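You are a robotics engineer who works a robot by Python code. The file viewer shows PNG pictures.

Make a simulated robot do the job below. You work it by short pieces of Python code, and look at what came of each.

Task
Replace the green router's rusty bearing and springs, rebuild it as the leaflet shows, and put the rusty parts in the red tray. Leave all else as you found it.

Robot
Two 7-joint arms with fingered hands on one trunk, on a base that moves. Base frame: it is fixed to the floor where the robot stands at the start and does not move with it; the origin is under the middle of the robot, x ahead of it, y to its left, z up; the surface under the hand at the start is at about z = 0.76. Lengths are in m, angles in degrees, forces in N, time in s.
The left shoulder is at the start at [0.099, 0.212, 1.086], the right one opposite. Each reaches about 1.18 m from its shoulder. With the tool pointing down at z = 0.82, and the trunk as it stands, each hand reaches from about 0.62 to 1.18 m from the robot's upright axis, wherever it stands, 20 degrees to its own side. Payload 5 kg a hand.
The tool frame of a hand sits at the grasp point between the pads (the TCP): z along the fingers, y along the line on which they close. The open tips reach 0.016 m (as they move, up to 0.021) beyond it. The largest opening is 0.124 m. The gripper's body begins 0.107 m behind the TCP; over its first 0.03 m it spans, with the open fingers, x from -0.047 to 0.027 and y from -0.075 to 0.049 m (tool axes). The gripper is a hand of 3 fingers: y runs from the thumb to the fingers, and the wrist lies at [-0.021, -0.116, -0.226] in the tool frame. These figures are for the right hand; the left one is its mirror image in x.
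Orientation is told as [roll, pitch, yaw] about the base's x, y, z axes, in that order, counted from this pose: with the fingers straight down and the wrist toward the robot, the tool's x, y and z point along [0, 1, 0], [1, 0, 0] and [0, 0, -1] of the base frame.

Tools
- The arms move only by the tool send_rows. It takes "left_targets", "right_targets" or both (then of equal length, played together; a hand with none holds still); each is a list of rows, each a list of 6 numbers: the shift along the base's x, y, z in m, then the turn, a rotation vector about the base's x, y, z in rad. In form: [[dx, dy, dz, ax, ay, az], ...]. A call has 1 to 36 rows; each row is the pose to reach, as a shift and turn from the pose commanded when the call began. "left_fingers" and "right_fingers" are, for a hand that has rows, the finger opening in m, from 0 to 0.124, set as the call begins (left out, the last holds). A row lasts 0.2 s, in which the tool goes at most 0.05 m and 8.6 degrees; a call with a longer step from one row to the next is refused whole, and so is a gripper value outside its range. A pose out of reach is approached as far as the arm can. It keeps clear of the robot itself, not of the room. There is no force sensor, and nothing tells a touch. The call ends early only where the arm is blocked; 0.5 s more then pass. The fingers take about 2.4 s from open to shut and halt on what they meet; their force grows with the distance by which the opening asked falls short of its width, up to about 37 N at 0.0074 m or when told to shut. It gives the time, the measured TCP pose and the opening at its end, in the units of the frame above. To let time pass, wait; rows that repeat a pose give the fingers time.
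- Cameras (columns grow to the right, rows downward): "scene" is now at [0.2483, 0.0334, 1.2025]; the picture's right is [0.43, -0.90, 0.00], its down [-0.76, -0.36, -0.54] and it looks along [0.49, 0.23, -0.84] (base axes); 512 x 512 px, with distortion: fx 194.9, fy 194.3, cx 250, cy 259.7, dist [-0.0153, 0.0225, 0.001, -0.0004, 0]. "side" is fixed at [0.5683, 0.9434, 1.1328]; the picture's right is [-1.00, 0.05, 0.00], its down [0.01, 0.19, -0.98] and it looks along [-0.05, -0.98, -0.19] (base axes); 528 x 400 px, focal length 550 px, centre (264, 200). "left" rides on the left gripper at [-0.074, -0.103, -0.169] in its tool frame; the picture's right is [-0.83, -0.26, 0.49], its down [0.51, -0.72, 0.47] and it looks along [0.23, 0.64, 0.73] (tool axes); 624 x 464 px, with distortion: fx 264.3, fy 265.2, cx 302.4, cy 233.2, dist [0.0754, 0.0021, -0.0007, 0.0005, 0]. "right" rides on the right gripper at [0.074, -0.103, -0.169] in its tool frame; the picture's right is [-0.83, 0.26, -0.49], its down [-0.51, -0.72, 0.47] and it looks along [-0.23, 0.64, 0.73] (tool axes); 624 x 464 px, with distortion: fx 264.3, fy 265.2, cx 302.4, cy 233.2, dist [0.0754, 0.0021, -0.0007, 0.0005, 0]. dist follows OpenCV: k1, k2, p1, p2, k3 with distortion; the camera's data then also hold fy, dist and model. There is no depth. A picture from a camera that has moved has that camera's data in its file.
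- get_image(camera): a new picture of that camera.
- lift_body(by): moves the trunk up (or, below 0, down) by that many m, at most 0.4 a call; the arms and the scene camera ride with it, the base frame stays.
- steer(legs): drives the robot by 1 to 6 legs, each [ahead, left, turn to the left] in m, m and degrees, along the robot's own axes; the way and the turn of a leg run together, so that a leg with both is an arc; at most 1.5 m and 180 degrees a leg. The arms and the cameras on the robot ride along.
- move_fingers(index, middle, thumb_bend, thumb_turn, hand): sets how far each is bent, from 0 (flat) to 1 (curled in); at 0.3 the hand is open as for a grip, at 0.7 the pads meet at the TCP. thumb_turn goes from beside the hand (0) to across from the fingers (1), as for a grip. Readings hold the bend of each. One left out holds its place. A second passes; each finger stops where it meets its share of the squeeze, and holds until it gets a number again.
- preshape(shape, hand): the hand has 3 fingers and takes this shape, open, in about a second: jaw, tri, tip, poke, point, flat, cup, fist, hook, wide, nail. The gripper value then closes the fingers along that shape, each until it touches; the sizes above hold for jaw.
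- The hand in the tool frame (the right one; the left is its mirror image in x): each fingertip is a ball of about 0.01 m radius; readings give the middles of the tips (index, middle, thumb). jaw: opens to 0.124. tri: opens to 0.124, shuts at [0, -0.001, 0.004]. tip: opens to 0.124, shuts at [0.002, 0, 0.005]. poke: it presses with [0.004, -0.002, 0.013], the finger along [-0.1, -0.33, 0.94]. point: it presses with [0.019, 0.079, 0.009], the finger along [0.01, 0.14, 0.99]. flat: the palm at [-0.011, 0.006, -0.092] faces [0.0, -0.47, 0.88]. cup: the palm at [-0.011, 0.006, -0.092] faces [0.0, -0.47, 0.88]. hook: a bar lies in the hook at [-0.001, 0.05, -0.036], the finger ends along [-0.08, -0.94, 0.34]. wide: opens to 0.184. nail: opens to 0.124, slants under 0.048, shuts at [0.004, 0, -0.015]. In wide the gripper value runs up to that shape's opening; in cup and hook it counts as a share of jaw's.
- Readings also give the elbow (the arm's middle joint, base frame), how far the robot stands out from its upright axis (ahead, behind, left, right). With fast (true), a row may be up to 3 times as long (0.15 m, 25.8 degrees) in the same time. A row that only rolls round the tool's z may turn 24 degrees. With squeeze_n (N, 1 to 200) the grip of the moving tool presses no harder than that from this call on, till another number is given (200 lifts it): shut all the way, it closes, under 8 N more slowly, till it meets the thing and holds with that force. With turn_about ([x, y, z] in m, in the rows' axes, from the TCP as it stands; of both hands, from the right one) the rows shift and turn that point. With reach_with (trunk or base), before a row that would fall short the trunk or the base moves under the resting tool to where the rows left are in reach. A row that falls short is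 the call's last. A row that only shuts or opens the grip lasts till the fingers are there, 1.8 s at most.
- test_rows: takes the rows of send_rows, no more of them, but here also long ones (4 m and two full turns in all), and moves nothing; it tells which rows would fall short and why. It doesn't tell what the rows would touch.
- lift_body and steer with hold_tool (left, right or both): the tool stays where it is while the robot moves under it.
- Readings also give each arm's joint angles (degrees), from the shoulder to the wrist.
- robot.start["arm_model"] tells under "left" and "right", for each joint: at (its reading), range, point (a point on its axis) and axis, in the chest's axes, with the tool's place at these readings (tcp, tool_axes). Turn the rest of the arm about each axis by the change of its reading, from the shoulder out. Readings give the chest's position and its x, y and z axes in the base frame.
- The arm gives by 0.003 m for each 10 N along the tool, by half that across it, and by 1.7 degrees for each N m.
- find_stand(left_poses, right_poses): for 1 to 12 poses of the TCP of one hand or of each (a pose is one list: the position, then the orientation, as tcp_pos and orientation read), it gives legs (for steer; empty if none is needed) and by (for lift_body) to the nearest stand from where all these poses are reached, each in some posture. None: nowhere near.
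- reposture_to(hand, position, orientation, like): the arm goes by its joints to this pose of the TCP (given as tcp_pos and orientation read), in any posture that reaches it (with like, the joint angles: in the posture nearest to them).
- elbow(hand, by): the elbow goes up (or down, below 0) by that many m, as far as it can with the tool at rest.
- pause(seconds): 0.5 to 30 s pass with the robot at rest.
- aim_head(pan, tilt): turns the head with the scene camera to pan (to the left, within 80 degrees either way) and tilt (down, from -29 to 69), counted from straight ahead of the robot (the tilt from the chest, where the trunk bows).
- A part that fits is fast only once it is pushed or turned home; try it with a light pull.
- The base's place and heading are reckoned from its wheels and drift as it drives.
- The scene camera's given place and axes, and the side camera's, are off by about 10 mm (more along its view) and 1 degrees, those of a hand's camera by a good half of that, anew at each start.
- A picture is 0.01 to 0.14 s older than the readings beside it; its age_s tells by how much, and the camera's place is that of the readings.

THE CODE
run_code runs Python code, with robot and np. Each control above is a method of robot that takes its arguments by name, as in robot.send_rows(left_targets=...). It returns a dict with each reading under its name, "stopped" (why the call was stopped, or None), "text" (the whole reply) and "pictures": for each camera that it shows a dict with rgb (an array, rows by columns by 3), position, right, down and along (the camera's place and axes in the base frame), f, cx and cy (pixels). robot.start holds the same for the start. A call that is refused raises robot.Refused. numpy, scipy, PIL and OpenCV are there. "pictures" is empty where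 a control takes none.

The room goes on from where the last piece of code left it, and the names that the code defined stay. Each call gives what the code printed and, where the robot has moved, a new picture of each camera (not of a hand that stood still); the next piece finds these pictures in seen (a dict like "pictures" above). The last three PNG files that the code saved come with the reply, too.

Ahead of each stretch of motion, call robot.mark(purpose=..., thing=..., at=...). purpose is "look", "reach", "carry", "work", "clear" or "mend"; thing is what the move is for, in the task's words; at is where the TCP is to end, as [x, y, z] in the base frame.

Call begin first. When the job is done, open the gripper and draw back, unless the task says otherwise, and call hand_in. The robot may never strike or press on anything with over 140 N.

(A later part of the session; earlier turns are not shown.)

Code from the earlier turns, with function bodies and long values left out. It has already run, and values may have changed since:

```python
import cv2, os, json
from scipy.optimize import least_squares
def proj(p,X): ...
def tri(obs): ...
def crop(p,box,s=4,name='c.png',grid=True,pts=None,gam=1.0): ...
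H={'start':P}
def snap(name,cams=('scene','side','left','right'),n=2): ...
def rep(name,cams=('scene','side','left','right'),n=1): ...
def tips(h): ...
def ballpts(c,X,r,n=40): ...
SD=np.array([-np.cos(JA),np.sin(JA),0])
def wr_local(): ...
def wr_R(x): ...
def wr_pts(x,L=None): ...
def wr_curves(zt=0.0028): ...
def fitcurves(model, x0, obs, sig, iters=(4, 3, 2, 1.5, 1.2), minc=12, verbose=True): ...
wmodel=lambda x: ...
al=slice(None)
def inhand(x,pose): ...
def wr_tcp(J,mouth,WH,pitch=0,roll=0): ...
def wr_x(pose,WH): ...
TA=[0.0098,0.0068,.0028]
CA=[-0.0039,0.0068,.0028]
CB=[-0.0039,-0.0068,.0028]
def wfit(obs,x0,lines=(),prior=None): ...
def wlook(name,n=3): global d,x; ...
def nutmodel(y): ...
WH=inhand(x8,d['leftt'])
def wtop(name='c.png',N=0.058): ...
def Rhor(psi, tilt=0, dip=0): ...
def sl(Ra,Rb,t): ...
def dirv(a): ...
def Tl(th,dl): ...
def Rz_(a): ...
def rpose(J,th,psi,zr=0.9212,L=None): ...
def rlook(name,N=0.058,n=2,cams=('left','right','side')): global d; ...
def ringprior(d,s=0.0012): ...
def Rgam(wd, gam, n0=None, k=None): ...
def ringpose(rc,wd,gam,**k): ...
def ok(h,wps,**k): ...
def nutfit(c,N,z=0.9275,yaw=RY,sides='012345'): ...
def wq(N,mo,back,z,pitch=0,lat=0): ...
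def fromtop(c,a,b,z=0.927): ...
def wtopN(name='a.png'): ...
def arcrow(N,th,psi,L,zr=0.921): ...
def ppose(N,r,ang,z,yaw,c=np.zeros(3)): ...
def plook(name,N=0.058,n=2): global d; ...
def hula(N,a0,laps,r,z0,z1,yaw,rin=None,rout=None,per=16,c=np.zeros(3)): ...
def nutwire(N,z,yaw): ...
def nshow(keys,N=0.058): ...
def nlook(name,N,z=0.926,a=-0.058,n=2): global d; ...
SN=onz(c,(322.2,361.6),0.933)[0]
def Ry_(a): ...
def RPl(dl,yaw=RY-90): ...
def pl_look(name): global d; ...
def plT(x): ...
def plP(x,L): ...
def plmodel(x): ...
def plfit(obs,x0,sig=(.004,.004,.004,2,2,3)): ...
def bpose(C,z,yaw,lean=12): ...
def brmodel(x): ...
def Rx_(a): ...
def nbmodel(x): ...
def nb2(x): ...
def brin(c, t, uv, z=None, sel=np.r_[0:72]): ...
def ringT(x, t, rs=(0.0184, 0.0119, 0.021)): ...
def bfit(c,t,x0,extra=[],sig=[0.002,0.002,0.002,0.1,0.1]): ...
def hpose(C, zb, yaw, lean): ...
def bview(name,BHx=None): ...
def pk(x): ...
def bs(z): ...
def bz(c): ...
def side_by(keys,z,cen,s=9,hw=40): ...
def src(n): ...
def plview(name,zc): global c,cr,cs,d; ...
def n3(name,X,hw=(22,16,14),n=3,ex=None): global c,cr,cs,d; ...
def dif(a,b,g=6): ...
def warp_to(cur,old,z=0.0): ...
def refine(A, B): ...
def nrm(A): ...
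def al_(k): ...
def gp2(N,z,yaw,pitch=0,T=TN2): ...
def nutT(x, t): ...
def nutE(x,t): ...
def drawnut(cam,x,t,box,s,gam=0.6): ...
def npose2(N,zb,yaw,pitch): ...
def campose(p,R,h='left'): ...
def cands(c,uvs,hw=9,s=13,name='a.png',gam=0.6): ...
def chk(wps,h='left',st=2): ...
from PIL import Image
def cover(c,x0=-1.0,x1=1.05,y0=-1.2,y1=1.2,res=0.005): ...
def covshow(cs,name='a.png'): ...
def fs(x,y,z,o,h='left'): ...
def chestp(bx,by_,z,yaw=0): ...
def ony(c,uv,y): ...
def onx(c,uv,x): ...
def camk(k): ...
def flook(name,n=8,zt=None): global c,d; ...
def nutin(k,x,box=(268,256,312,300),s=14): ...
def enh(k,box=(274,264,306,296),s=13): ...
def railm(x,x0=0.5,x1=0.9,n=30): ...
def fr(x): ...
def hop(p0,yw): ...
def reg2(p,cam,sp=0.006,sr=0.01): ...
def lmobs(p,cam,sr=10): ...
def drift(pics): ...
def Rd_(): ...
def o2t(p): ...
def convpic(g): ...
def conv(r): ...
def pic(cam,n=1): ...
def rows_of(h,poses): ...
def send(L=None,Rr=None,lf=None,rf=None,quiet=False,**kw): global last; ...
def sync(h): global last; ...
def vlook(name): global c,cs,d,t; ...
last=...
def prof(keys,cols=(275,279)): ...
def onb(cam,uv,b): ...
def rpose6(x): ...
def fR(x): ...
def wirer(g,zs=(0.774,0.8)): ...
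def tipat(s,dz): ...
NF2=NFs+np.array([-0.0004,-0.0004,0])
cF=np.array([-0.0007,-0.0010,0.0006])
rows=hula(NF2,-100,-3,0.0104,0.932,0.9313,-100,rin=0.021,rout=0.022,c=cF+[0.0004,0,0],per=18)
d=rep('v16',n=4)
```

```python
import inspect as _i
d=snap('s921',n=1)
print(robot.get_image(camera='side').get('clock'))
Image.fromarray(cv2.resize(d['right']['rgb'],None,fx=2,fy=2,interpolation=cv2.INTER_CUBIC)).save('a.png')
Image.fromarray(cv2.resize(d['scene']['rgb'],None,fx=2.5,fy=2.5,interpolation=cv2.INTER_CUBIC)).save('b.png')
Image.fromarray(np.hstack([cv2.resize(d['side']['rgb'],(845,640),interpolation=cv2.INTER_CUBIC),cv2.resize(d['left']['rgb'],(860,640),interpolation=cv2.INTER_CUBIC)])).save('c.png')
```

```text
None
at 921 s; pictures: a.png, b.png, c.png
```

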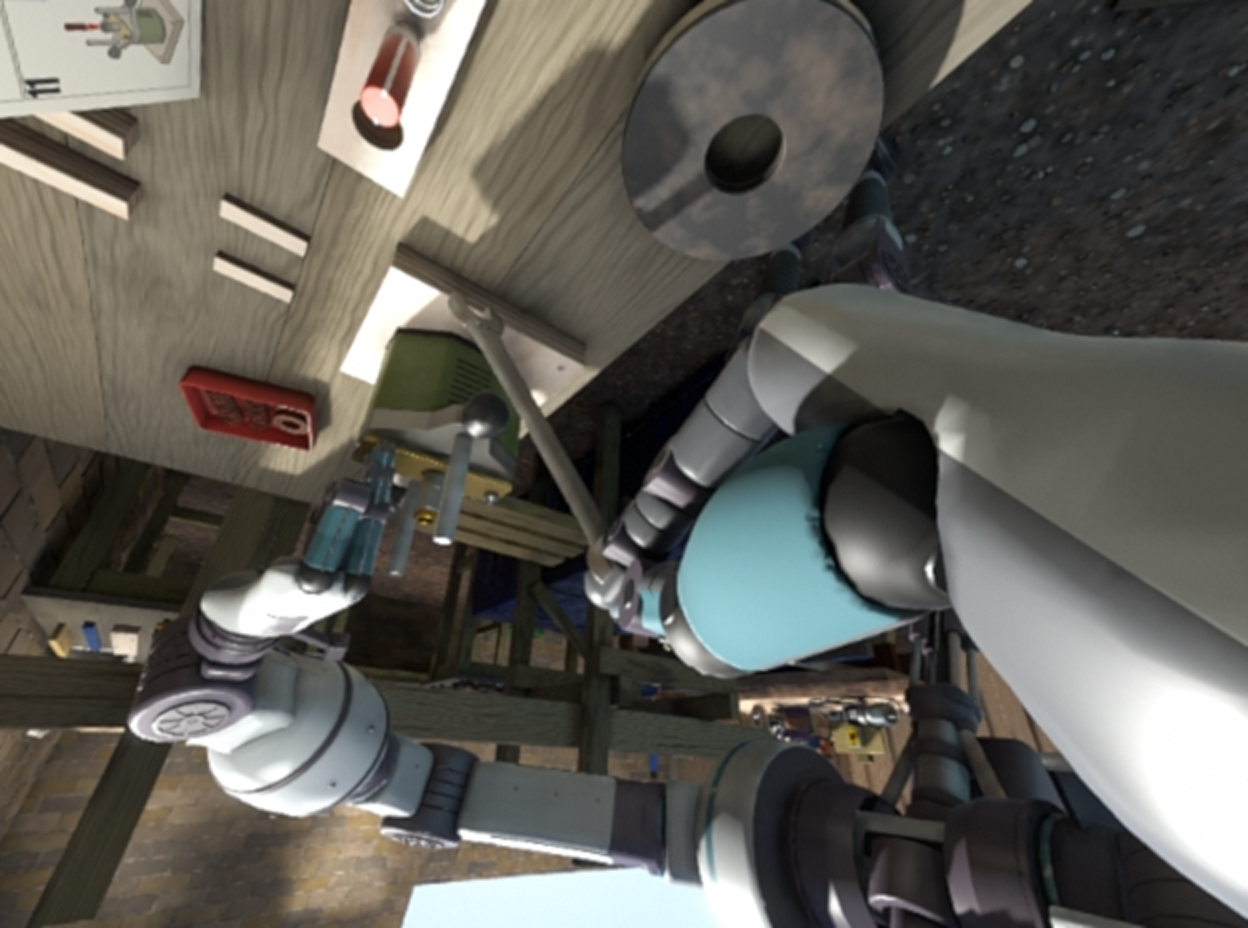

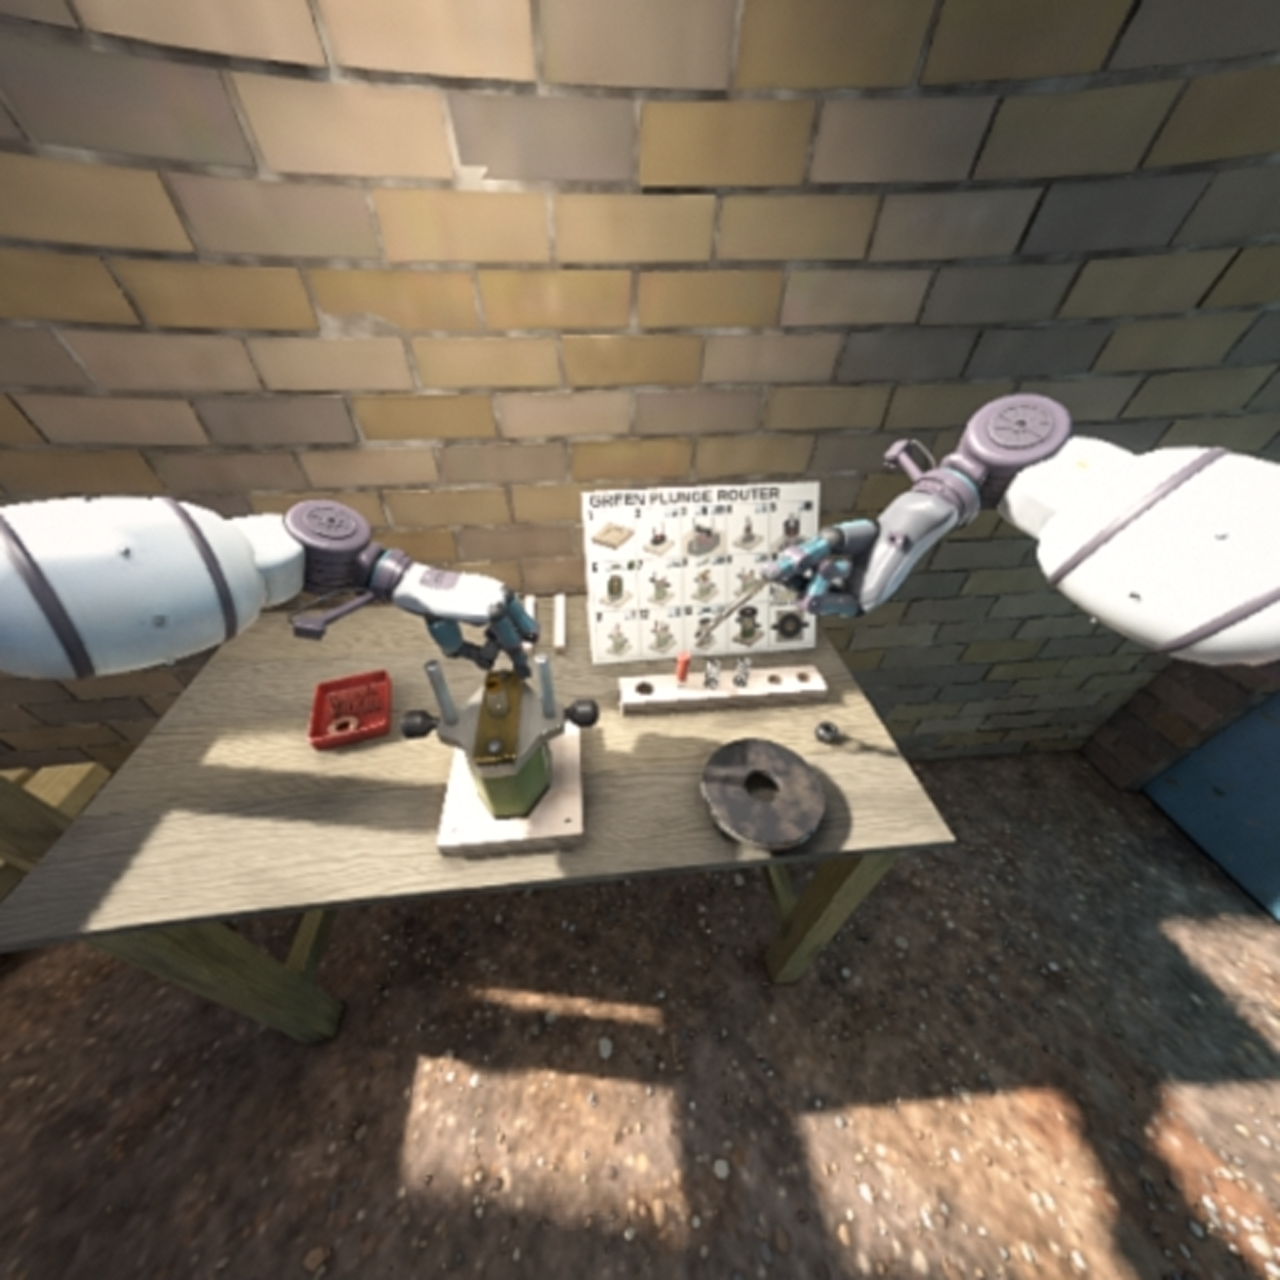

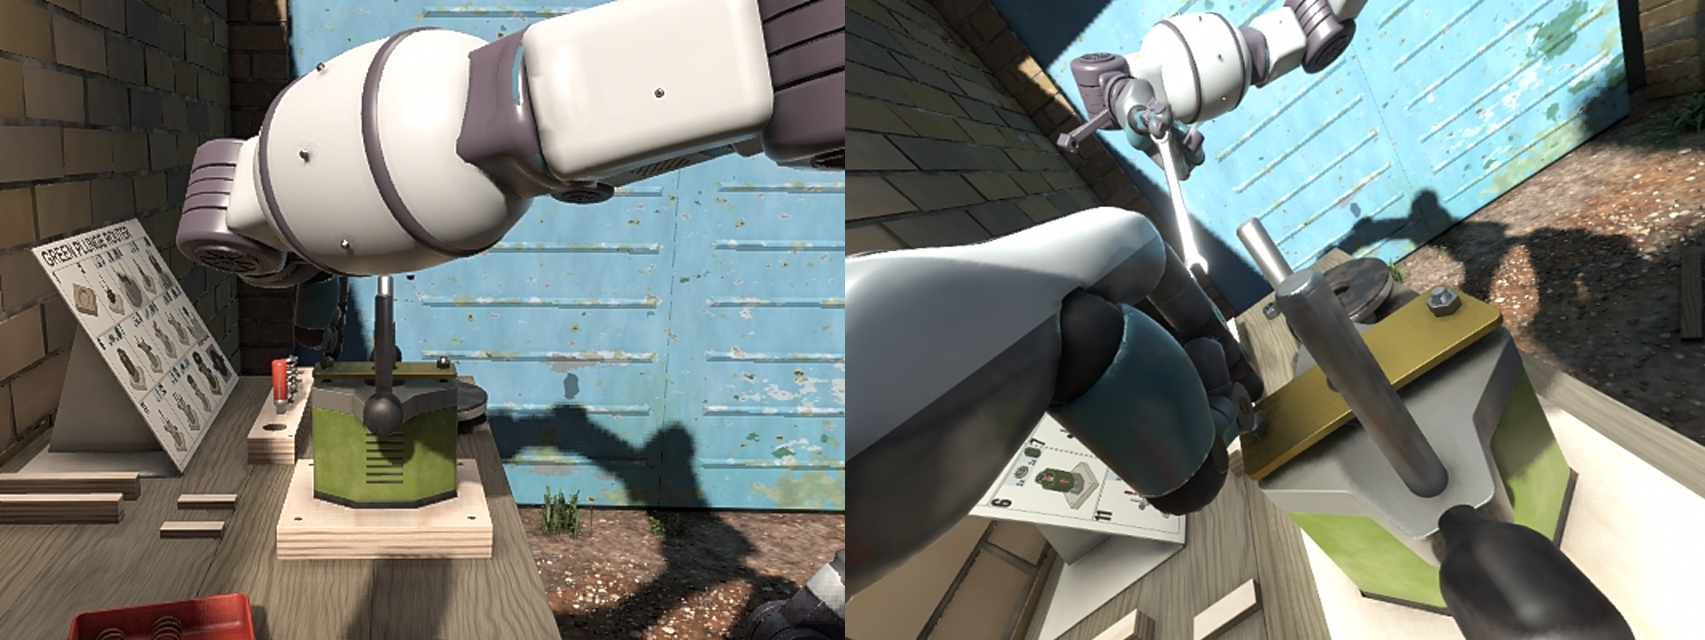

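```python
d=rep('s921',n=3)
a=crop(d['right'],(260,230,380,340),9,None,gam=0.7)
b=crop(d['left'],(190,50,270,130),12,None,gam=1.0)
Image.fromarray(a).save('a.png');Image.fromarray(b).save('b.png')
crop(d['scene'],(265,195,355,275),12,'c.png')
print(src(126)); 
```

```text
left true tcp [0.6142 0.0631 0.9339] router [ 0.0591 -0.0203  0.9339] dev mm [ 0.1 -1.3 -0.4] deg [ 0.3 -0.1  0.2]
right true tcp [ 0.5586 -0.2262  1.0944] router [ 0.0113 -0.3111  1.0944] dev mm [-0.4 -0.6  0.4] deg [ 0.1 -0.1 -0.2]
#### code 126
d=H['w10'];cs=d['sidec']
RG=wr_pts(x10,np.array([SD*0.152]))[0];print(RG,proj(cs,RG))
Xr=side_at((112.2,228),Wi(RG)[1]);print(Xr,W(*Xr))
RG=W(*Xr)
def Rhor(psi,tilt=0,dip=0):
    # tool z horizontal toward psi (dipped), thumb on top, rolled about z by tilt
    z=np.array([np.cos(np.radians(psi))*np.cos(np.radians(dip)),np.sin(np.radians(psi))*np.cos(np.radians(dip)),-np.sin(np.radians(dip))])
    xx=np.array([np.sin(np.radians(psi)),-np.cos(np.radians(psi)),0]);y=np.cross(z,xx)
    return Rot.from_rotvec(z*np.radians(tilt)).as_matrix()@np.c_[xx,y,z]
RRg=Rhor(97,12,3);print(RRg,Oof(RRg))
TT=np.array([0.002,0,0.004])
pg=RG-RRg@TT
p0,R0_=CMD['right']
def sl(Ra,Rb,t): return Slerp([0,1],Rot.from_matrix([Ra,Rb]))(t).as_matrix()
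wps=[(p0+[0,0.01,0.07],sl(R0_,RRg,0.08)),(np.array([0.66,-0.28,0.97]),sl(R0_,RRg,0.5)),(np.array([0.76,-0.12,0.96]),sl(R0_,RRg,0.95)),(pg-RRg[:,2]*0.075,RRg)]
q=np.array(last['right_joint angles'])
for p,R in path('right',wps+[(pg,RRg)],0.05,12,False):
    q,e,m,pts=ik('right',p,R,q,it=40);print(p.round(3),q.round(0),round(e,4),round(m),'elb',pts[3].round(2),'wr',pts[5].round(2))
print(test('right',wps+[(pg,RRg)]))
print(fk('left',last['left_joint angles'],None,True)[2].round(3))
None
at 921 s; pictures: a.png, b.png, c.png
```

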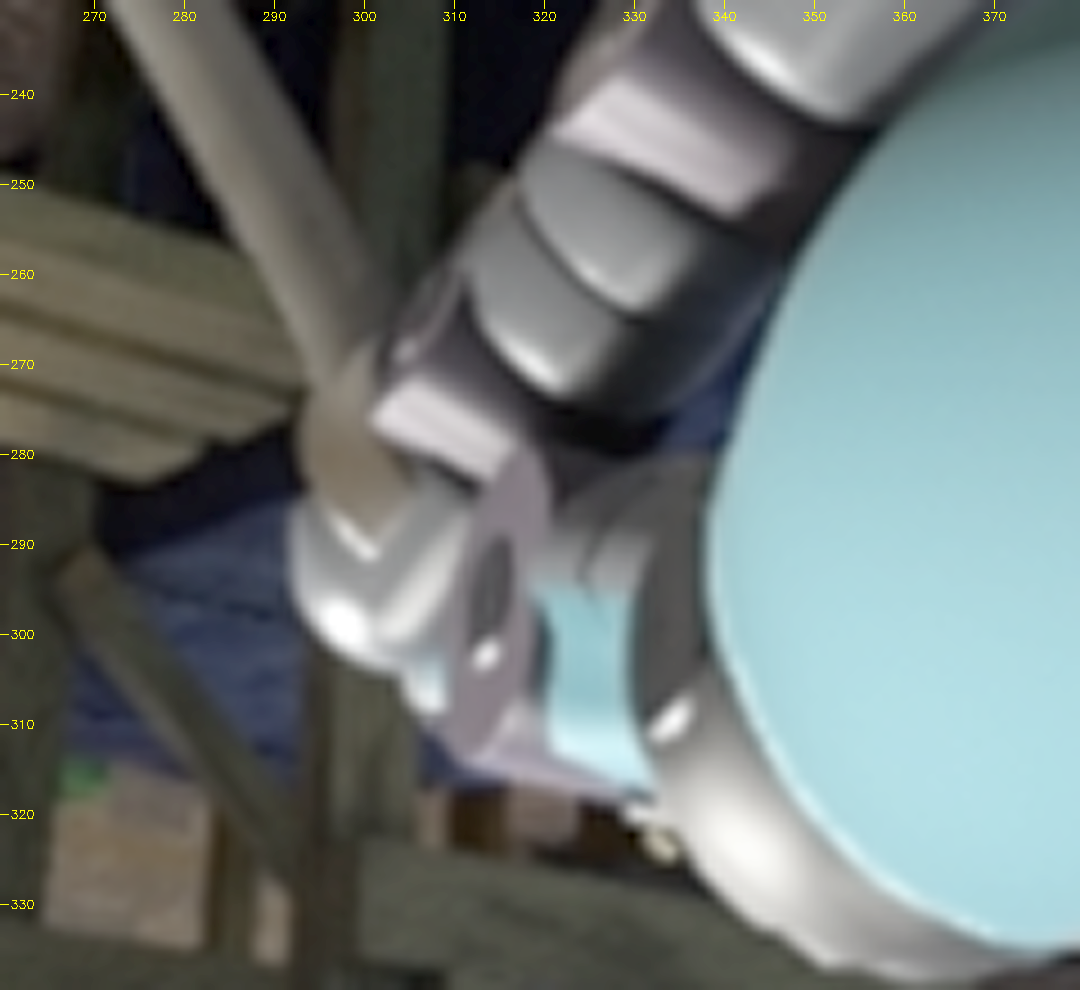

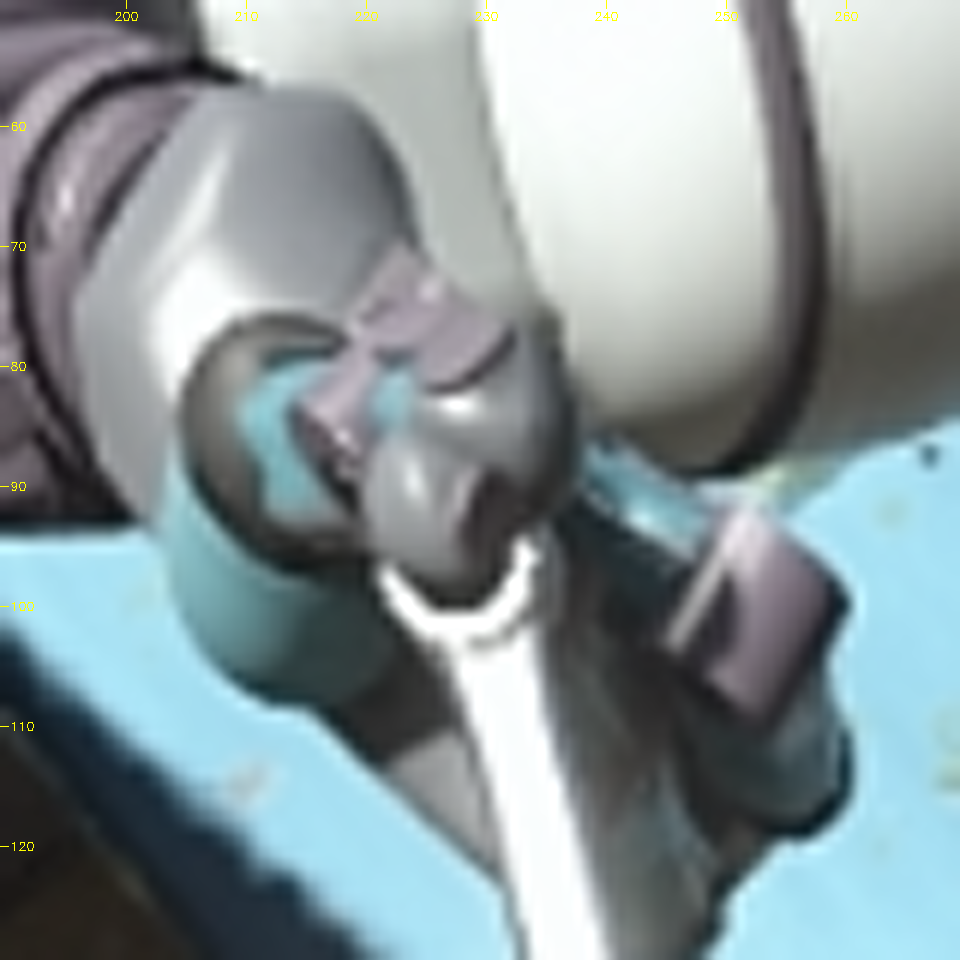

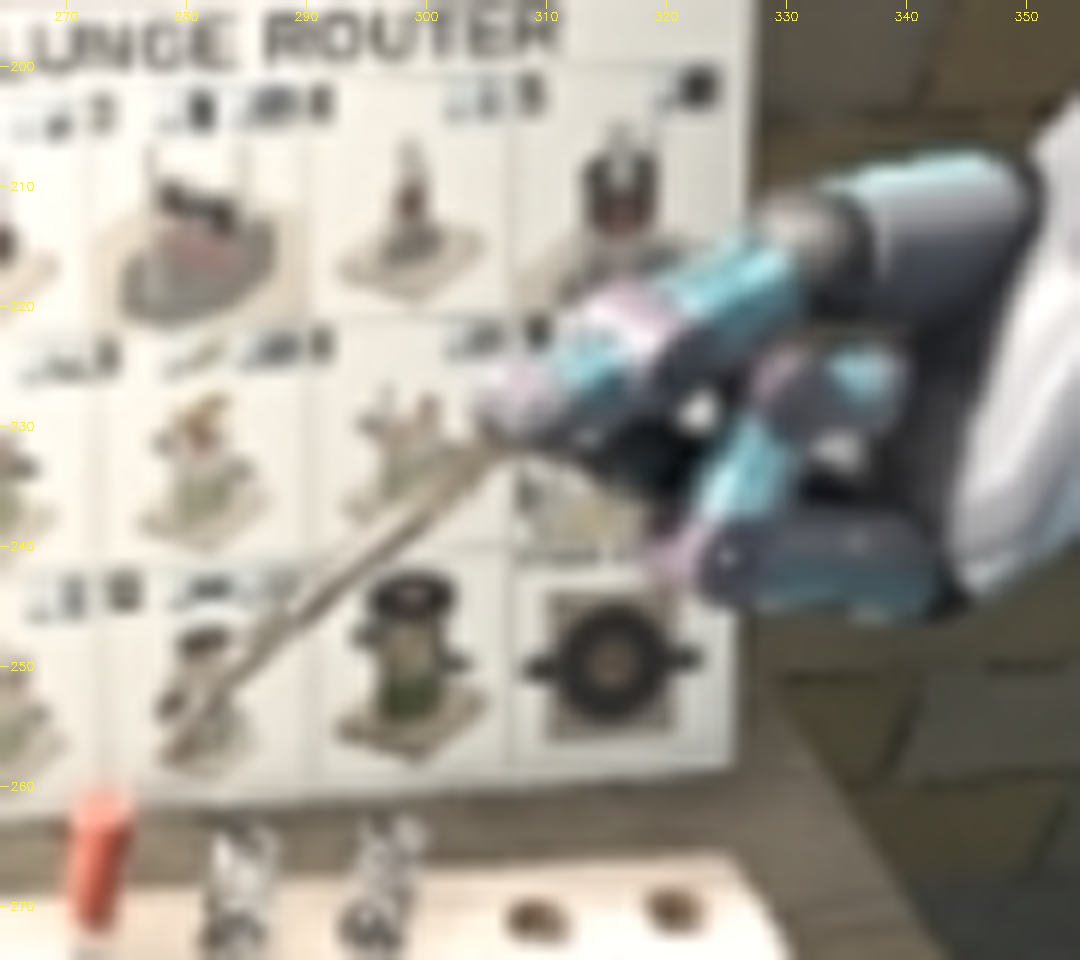

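```python
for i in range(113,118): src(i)
for k in ('w6','w7','w9','w10'):
    r=H[k]['r'];print(k,r['left_bend'],r['left_fingertips'],r['left_gripper_width'],r['left_orientation'],r['left_tcp_pos'],H[k]['cmd']['left'][0])
Image.fromarray(np.hstack([crop(H[k]['left'],(230,210,420,330),4,None,gam=0.8) for k in('w9','w10')])).save('a.png')
Image.fromarray(np.vstack([crop(H[k]['side'],(80,130,230,245),6,None,gam=0.6) for k in('w9','w10')])).save('b.png')
print(WH)
```

```text
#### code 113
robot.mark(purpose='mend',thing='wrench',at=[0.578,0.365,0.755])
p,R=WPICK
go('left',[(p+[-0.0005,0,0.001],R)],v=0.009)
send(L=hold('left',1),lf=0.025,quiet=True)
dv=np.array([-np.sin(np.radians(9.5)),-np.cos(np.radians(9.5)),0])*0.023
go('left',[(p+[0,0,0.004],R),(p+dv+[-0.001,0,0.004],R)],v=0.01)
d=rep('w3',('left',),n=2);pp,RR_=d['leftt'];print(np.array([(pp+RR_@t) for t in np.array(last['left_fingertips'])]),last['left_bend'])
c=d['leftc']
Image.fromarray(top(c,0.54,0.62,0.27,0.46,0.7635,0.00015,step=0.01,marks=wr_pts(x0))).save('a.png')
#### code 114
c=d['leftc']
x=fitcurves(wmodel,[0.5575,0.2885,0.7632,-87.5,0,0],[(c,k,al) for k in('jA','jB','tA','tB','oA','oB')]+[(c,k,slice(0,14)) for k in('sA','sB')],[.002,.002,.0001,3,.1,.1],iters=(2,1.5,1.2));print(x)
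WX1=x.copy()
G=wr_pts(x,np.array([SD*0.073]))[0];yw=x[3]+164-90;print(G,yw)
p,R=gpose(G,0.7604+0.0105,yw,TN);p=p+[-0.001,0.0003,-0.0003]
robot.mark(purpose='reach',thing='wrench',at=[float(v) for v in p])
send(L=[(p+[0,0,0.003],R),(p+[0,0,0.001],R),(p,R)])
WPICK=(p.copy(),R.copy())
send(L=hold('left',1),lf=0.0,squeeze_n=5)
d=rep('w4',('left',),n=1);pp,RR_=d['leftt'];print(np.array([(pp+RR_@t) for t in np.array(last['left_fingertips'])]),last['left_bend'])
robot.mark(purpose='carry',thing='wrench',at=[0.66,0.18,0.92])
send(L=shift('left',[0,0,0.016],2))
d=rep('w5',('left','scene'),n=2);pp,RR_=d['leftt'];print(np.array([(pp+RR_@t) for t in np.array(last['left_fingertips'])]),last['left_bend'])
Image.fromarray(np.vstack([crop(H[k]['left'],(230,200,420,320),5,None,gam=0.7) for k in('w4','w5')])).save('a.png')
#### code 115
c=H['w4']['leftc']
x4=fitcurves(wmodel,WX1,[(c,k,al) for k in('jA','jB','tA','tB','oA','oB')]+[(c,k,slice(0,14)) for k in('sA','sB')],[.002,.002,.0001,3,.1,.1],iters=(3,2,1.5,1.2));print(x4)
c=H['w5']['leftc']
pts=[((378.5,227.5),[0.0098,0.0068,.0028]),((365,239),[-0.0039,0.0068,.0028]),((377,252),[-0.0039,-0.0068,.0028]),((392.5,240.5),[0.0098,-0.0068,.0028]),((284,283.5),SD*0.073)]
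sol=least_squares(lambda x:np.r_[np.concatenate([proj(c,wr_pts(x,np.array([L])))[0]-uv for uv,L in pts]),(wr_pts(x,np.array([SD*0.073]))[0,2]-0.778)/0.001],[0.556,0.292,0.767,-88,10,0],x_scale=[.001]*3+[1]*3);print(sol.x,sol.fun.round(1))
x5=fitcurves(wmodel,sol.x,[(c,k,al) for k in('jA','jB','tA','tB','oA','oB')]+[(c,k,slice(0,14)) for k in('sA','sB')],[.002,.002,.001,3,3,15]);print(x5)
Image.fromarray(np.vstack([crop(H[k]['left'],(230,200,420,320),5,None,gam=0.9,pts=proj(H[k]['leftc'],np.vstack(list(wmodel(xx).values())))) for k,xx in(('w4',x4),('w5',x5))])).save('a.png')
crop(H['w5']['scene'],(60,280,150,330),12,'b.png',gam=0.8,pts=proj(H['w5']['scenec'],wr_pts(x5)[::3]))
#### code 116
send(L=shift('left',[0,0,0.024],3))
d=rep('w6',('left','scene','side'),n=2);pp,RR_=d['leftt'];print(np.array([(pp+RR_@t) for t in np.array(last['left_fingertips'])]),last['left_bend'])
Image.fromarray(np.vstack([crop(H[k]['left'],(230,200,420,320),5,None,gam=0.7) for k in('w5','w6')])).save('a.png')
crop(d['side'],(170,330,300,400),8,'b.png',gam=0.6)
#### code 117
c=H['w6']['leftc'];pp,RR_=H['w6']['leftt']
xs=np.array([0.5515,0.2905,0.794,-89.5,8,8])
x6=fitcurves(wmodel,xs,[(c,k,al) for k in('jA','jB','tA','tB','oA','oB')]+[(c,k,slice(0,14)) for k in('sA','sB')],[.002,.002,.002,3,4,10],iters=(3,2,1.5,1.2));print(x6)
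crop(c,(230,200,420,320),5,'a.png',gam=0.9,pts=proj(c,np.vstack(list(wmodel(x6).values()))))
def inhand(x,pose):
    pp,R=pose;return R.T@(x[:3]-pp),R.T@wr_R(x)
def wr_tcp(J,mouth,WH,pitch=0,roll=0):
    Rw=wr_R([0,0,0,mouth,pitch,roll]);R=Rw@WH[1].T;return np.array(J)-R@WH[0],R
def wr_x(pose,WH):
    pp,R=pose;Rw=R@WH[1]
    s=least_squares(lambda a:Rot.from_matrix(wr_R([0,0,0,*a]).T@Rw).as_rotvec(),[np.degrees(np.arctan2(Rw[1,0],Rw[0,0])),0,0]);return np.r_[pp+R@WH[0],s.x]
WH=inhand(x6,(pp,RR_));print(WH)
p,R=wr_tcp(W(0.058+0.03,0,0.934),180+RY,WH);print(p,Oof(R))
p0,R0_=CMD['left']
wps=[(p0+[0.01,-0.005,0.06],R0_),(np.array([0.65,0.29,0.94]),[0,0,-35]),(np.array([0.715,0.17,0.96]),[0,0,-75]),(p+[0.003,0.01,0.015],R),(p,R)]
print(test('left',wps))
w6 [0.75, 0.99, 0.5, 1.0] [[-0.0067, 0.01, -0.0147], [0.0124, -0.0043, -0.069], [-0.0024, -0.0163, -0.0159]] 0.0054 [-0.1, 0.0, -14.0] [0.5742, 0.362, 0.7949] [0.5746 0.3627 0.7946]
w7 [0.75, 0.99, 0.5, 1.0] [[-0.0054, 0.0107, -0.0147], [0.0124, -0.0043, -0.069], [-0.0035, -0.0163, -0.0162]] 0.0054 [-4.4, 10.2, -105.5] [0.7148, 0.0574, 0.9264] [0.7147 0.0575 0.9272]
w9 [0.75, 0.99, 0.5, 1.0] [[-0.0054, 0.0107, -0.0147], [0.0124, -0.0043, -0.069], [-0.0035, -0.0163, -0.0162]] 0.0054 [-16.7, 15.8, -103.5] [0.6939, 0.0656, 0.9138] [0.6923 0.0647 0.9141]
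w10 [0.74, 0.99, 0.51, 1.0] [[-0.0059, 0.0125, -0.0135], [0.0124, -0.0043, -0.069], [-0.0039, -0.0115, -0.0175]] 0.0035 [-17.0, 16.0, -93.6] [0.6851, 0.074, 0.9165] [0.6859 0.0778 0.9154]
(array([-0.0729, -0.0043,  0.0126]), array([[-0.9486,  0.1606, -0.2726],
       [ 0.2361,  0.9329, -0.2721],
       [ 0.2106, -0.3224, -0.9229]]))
at 921 s; pictures: a.png, b.png
```

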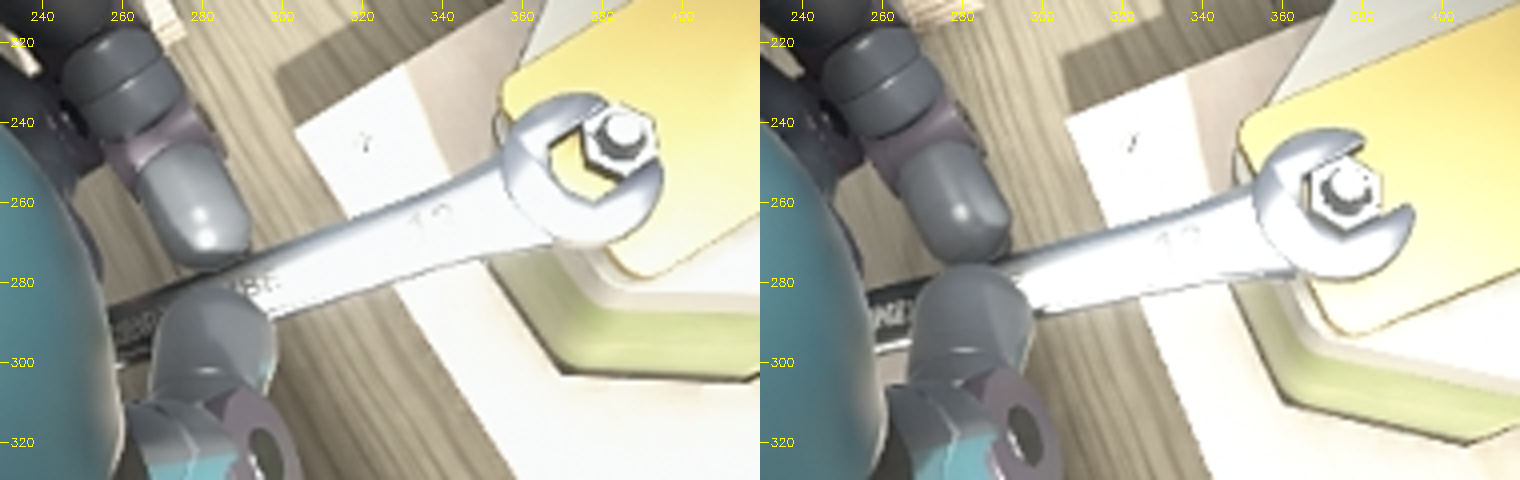

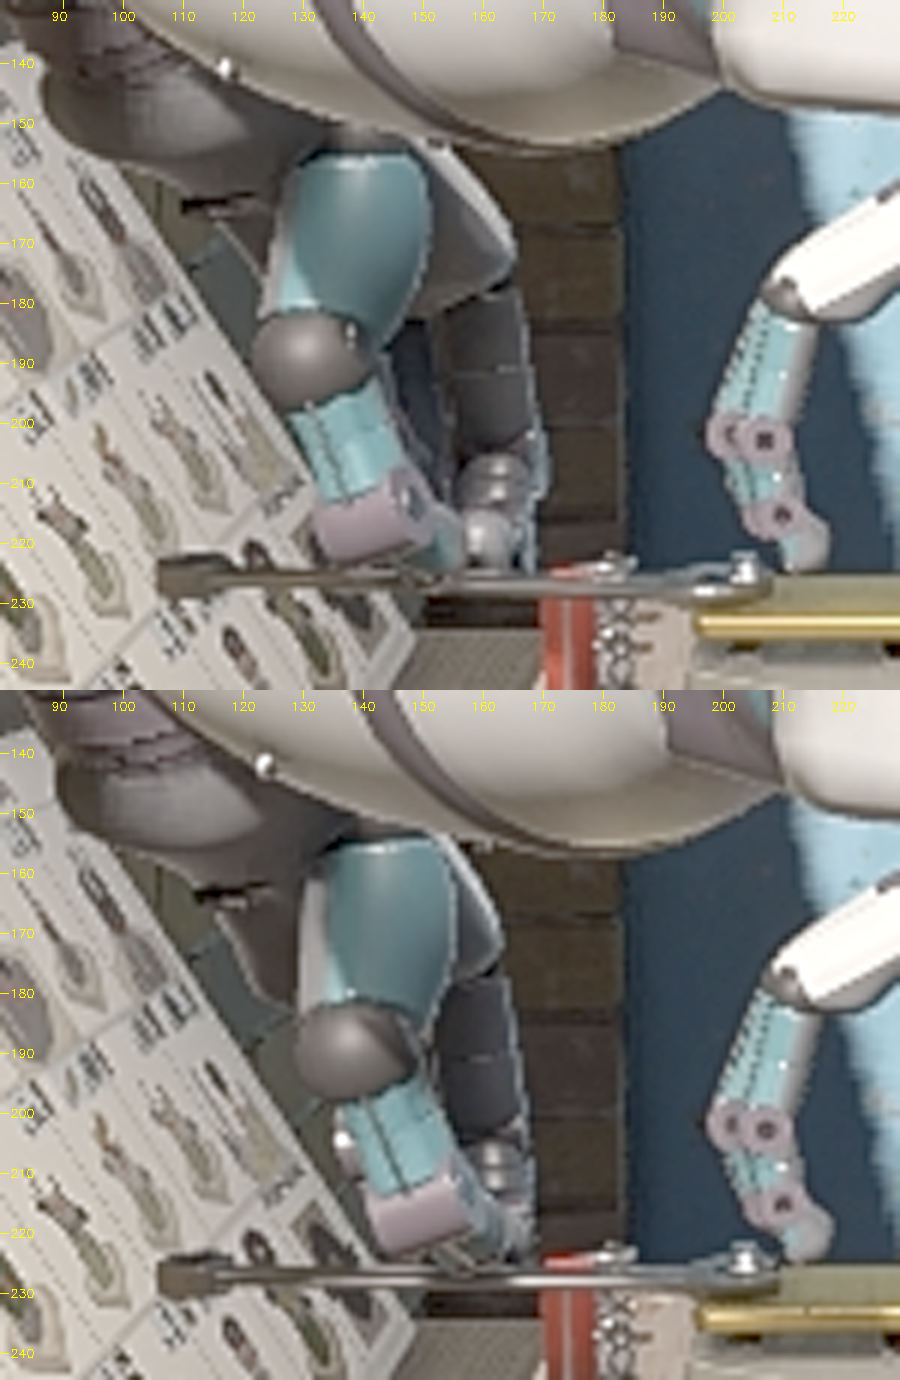

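```python
d=H['s921'];cl,cr,cs=d['leftc'],d['rightc'],d['scenec']
J,res=tri([(cr,(238,158)),(cl,(255.4,194.3)),(cs,(281,254))]);print(J,res)
Rg,res=tri([(cr,(303,281)),(cl,(227.5,96)),(cs,(307.5,229))]);print(Rg,res,np.linalg.norm(J-Rg))
u=(J-Rg)/np.linalg.norm(J-Rg);print(u)
x0=np.r_[J,np.degrees(np.arctan2(u[1],u[0]))+16,np.degrees(-np.arcsin(u[2])),0]
a=crop(cr,(215,135,265,185),12,None,gam=0.8);b=crop(cl,(235,165,285,215),12,None,gam=1.0)
Image.fromarray(np.hstack([a,b])).save('a.png')
pp,R=d['rightt'];T=np.array([pp+R@t for t in np.array(d['r']['right_fingertips'])]);print(T)
a=crop(cr,(280,255,340,315),12,None,gam=0.7,pts=np.vstack([proj(cr,ballpts(cr,T[0],0.009)),proj(cr,ballpts(cr,T[2],0.009))[::2]]));b=crop(cl,(210,72,250,112),18,None,pts=np.vstack([proj(cl,ballpts(cl,T[0],0.009)),proj(cl,ballpts(cl,T[2],0.009))[::2]]))
Image.fromarray(np.hstack([a,b])).save('b.png')
```

```text
[ 0.6204 -0.179   0.9606] [array([ 0.8, -0.9]), array([-0.4, -0.4]), array([-0.3, -0. ])]
[ 0.5665 -0.2245  1.0901] [array([0. , 1.7]), array([1.1, 1.2]), array([ 0. , -0.4])] 0.14738382101492875
[ 0.3652  0.3085 -0.8784]
[[ 0.5639 -0.224   1.096 ]
 [ 0.555  -0.2987  1.0948]
 [ 0.5529 -0.2271  1.0991]]
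at 921 s; pictures: a.png, b.png
```

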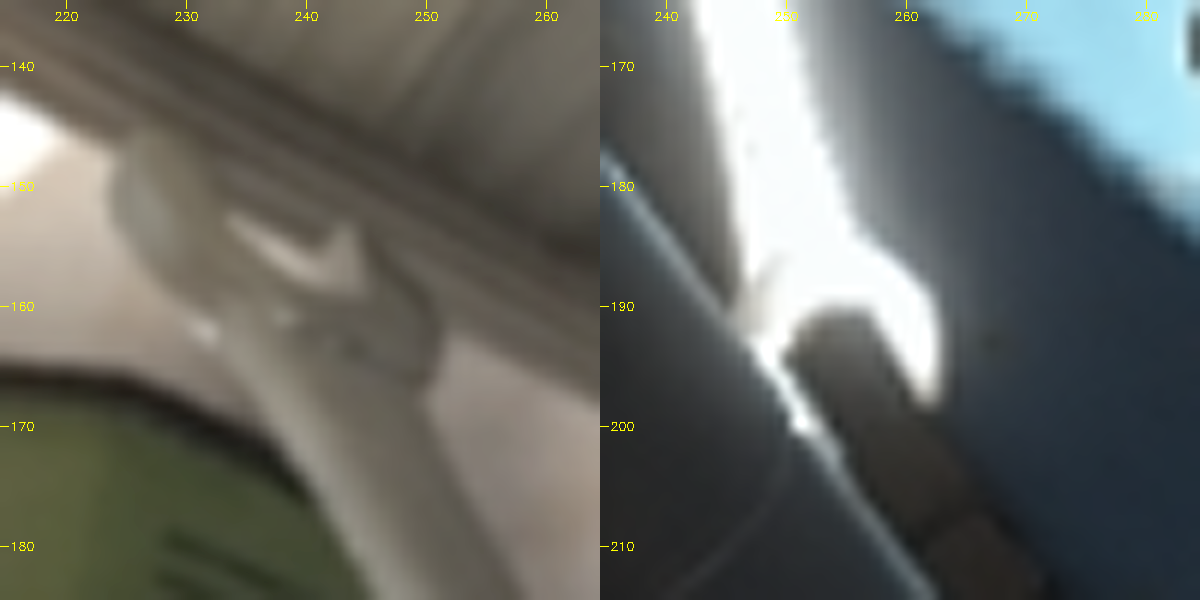

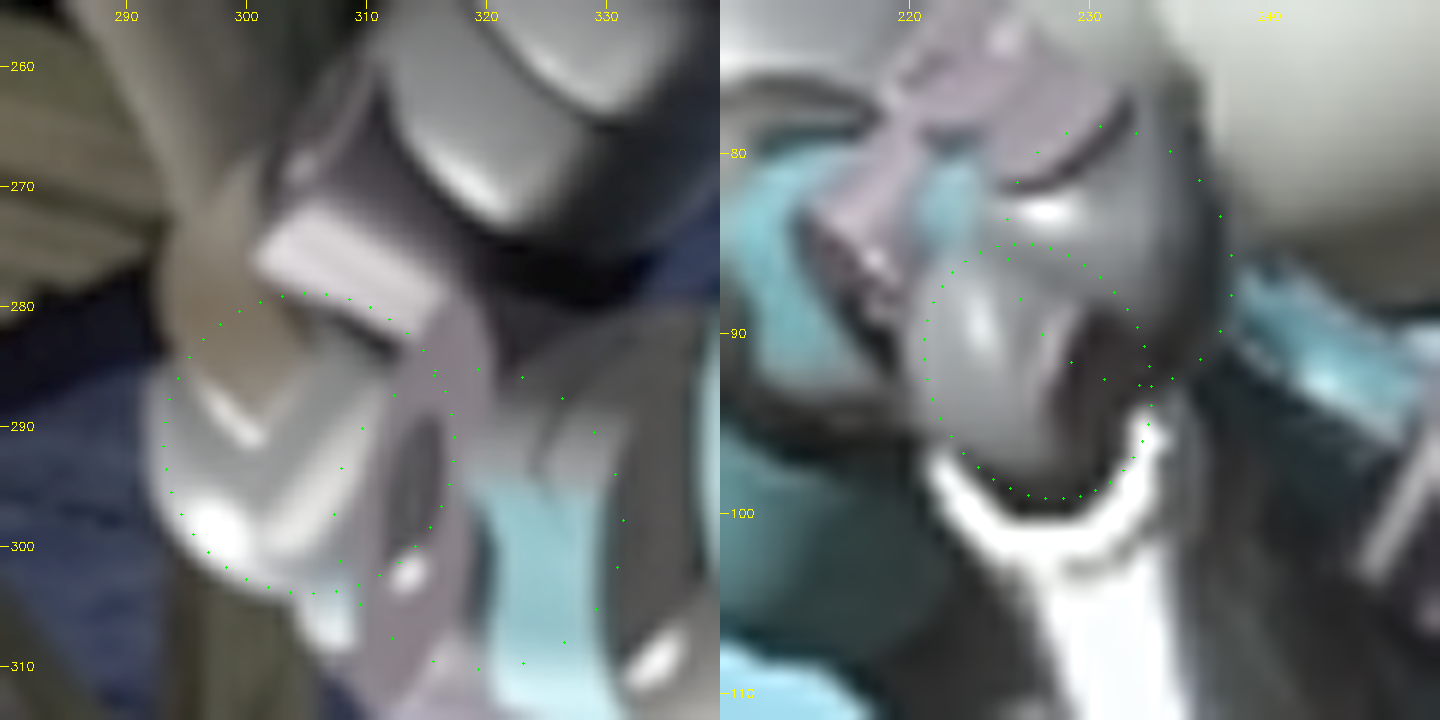

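```python
am=robot.start['arm_model']['left']
print(am if not isinstance(am,dict) else {k:(v if k!='joints' else [j['range'] for j in v]) for k,v in am.items()})
print(SD,SN)
xh=wfit([(cl,(262,199),TA,.7),(cl,(256.5,190.3),CA,.8),(cl,(250,192.5),CB,1.2),(cl,(228,96.7),SD*0.152,.7),(cr,(303,281),SD*0.152,2),(cs,(281,254),[0,0,0],.8),(cs,(306,231),SD*0.152,1.5),(cr,(238,158),[0,0,0],2)],np.r_[x0[:5],30],
  lines=[(cr,(243,172),SD*0.02,SD*0.1,1),(cr,(278.5,232),SD*0.02,SD*0.1,1),(cl,(249.5,172),SD*0.02,SD*0.1,.5),(cl,(235,125),SD*0.02,SD*0.1,.5)])
Rw=wr_R(xh);print('u',-Rw@SD,'n',Rw[:,2])
a=crop(cr,(215,135,265,185),12,None,gam=0.8,pts=proj(cr,wr_pts(xh)));b=crop(cl,(235,165,285,215),12,None,gam=1.0,pts=proj(cl,wr_pts(xh)))
Image.fromarray(np.hstack([a,b])).save('a.png')
```

```text
{'at': [86.02, 72.08, -7.46, 123.33, 78.37, -104.41, 35.07], 'range': [[-66.0, 170.0], [-23.0, 147.0], [-147.0, 147.0], [2.0, 144.0], [-164.0, 164.0], [-115.0, 115.0], [-172.0, 172.0]], 'point': [[0.02, 0.1279, 0.0], [0.02, 0.2117, 0.0], [0.0641, 0.3483, -0.0031], [0.1738, 0.6655, 0.025], [0.1856, 0.6146, 0.1611], [0.1831, 0.4476, 0.4107], [0.2357, 0.4476, 0.3947]], 'axis': [[0.0, -1.0, 0.0], [0.0694, 0.0, 0.9976], [-0.307, -0.9515, 0.0214], [0.9321, -0.3051, -0.1949], [0.0083, 0.5562, -0.831], [-0.1666, -0.8186, -0.5496], [-0.957, 0.0001, 0.29]], 'slides': [False, False, False, False, False, False, False], 'tcp': [0.4096, 0.4262, 0.2968], 'tool_axes': [[0.0, 1.0, -0.0003], [0.8076, 0.0001, 0.5898], [0.5898, -0.0002, -0.8076]]}
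[-0.9613  0.2756  0.    ] [0.4984 0.0851 0.933 ]
[   0.5945   -0.0864    1.0074   80.5195   27.0289 -142.3553] [-14.4 -31.   -6.3 -23.    1.4 -26.   25.6  77.9  -7.5 -50.6 -33.4  -5.1  -1.6   8.7  -7.9  40.6 -36.   32.3  -1.3 -10.8]
u [-0.0036  0.9986 -0.0528] n [-0.7755 -0.0361 -0.6303]
at 921 s; pictures: a.png
```

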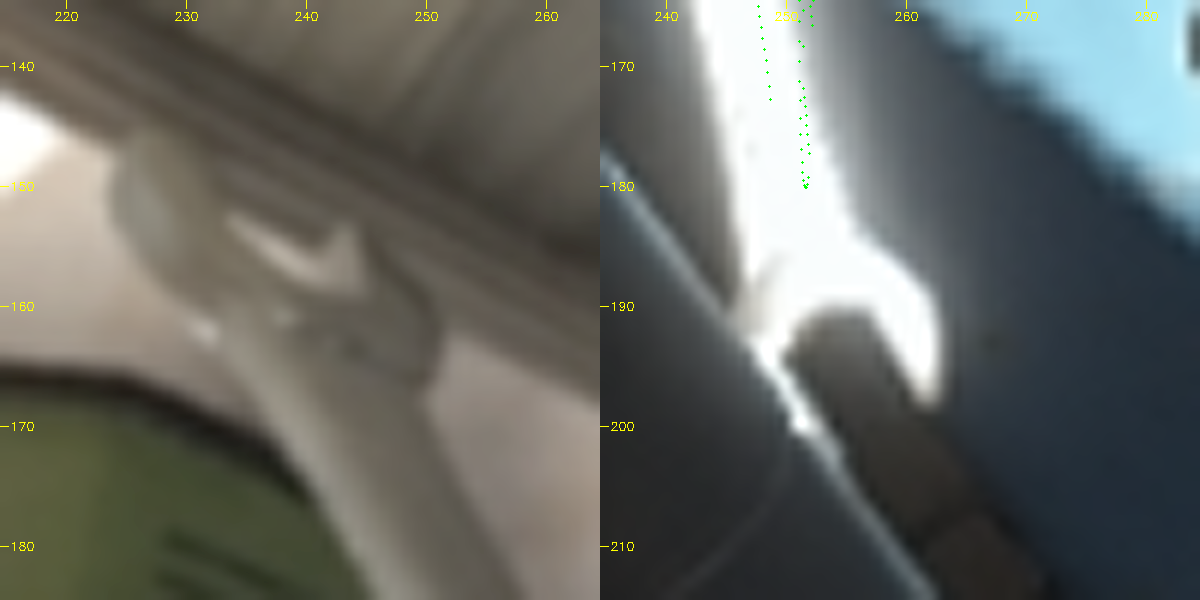

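```python
SN_old=SN.copy();SN=np.array([SD[1],-SD[0],0.]);print(SN)
def wfit(obs,x0,lines=(),prior=None):
    def f(x):
        o=[(proj(c,wr_pts(x,np.array([L])))[0]-uv)/s for c,uv,L,s in obs]
        for c,uv,La,Lb,s in lines:
            a,b=proj(c,wr_pts(x,np.array([La,Lb])));t=(b-a)/np.linalg.norm(b-a);v=np.array(uv)-a;o.append([(t[0]*v[1]-t[1]*v[0])/s])
        if prior is not None: o.append(prior(x))
        return np.concatenate(o)
    s=least_squares(f,x0,x_scale=[.001]*3+[1]*3);print(s.x,s.fun.round(1));return s.x
xh=wfit([(cl,(262,199),TA,.7),(cl,(256.5,190.3),CA,.8),(cl,(250,192.5),CB,1.2),(cl,(228,96.7),SD*0.152,.7),(cr,(303,281),SD*0.152,2),(cs,(281,254),[0,0,0],.8),(cs,(306,231),SD*0.152,1.5),(cr,(238,158),[0,0,0],2)],np.r_[x0[:5],-30],
  lines=[(cr,(243,172),SD*0.02,SD*0.1,1),(cr,(278.5,232),SD*0.02,SD*0.1,1),(cl,(249.5,172),SD*0.02,SD*0.1,.5),(cl,(235,125),SD*0.02,SD*0.1,.5)])
xh=fitcurves(wmodel,xh,[(c,k,al) for c in(cl,cr) for k in('oA','oB','sA','sB')],[.002,.002,.002,3,3,15],iters=(2,1.5));print(xh)
Rw=wr_R(xh);print('u',-Rw@SD,'n',Rw[:,2])
a=crop(cr,(215,135,265,185),12,None,gam=0.8,pts=proj(cr,wr_pts(xh)));b=crop(cl,(235,165,285,215),12,None,gam=1.0,pts=proj(cl,wr_pts(xh)))
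Image.fromarray(np.hstack([a,b])).save('a.png')
a=crop(cr,(200,130,340,310),5,None,gam=0.8,pts=proj(cr,wr_pts(xh)));b=crop(cl,(200,70,290,220),6,None,gam=1.0,pts=proj(cl,wr_pts(xh)))
Image.fromarray(np.hstack([a,b])).save('b.png')
```

```text
[0.2756 0.9613 0.    ]
[  0.6208  -0.1752   0.9594  60.7724  60.2994 -39.1547] [-0.3 -1.   0.9  0.5 -0.   2.3 -0.4  0.3  1.   1.  -1.9  0.3  1.9 -2.  -0.5  0.1  1.5 -1.   1.3 -1.3]
fit n [12, 6, 36, 36, 7, 3, 33, 34] med px 0.4
[  0.6215  -0.1771   0.9599  61.2957  59.5327 -51.0655]
u [ 0.3567  0.3604 -0.8619] n [-0.1718  0.9322  0.3186]
at 921 s; pictures: a.png, b.png
```

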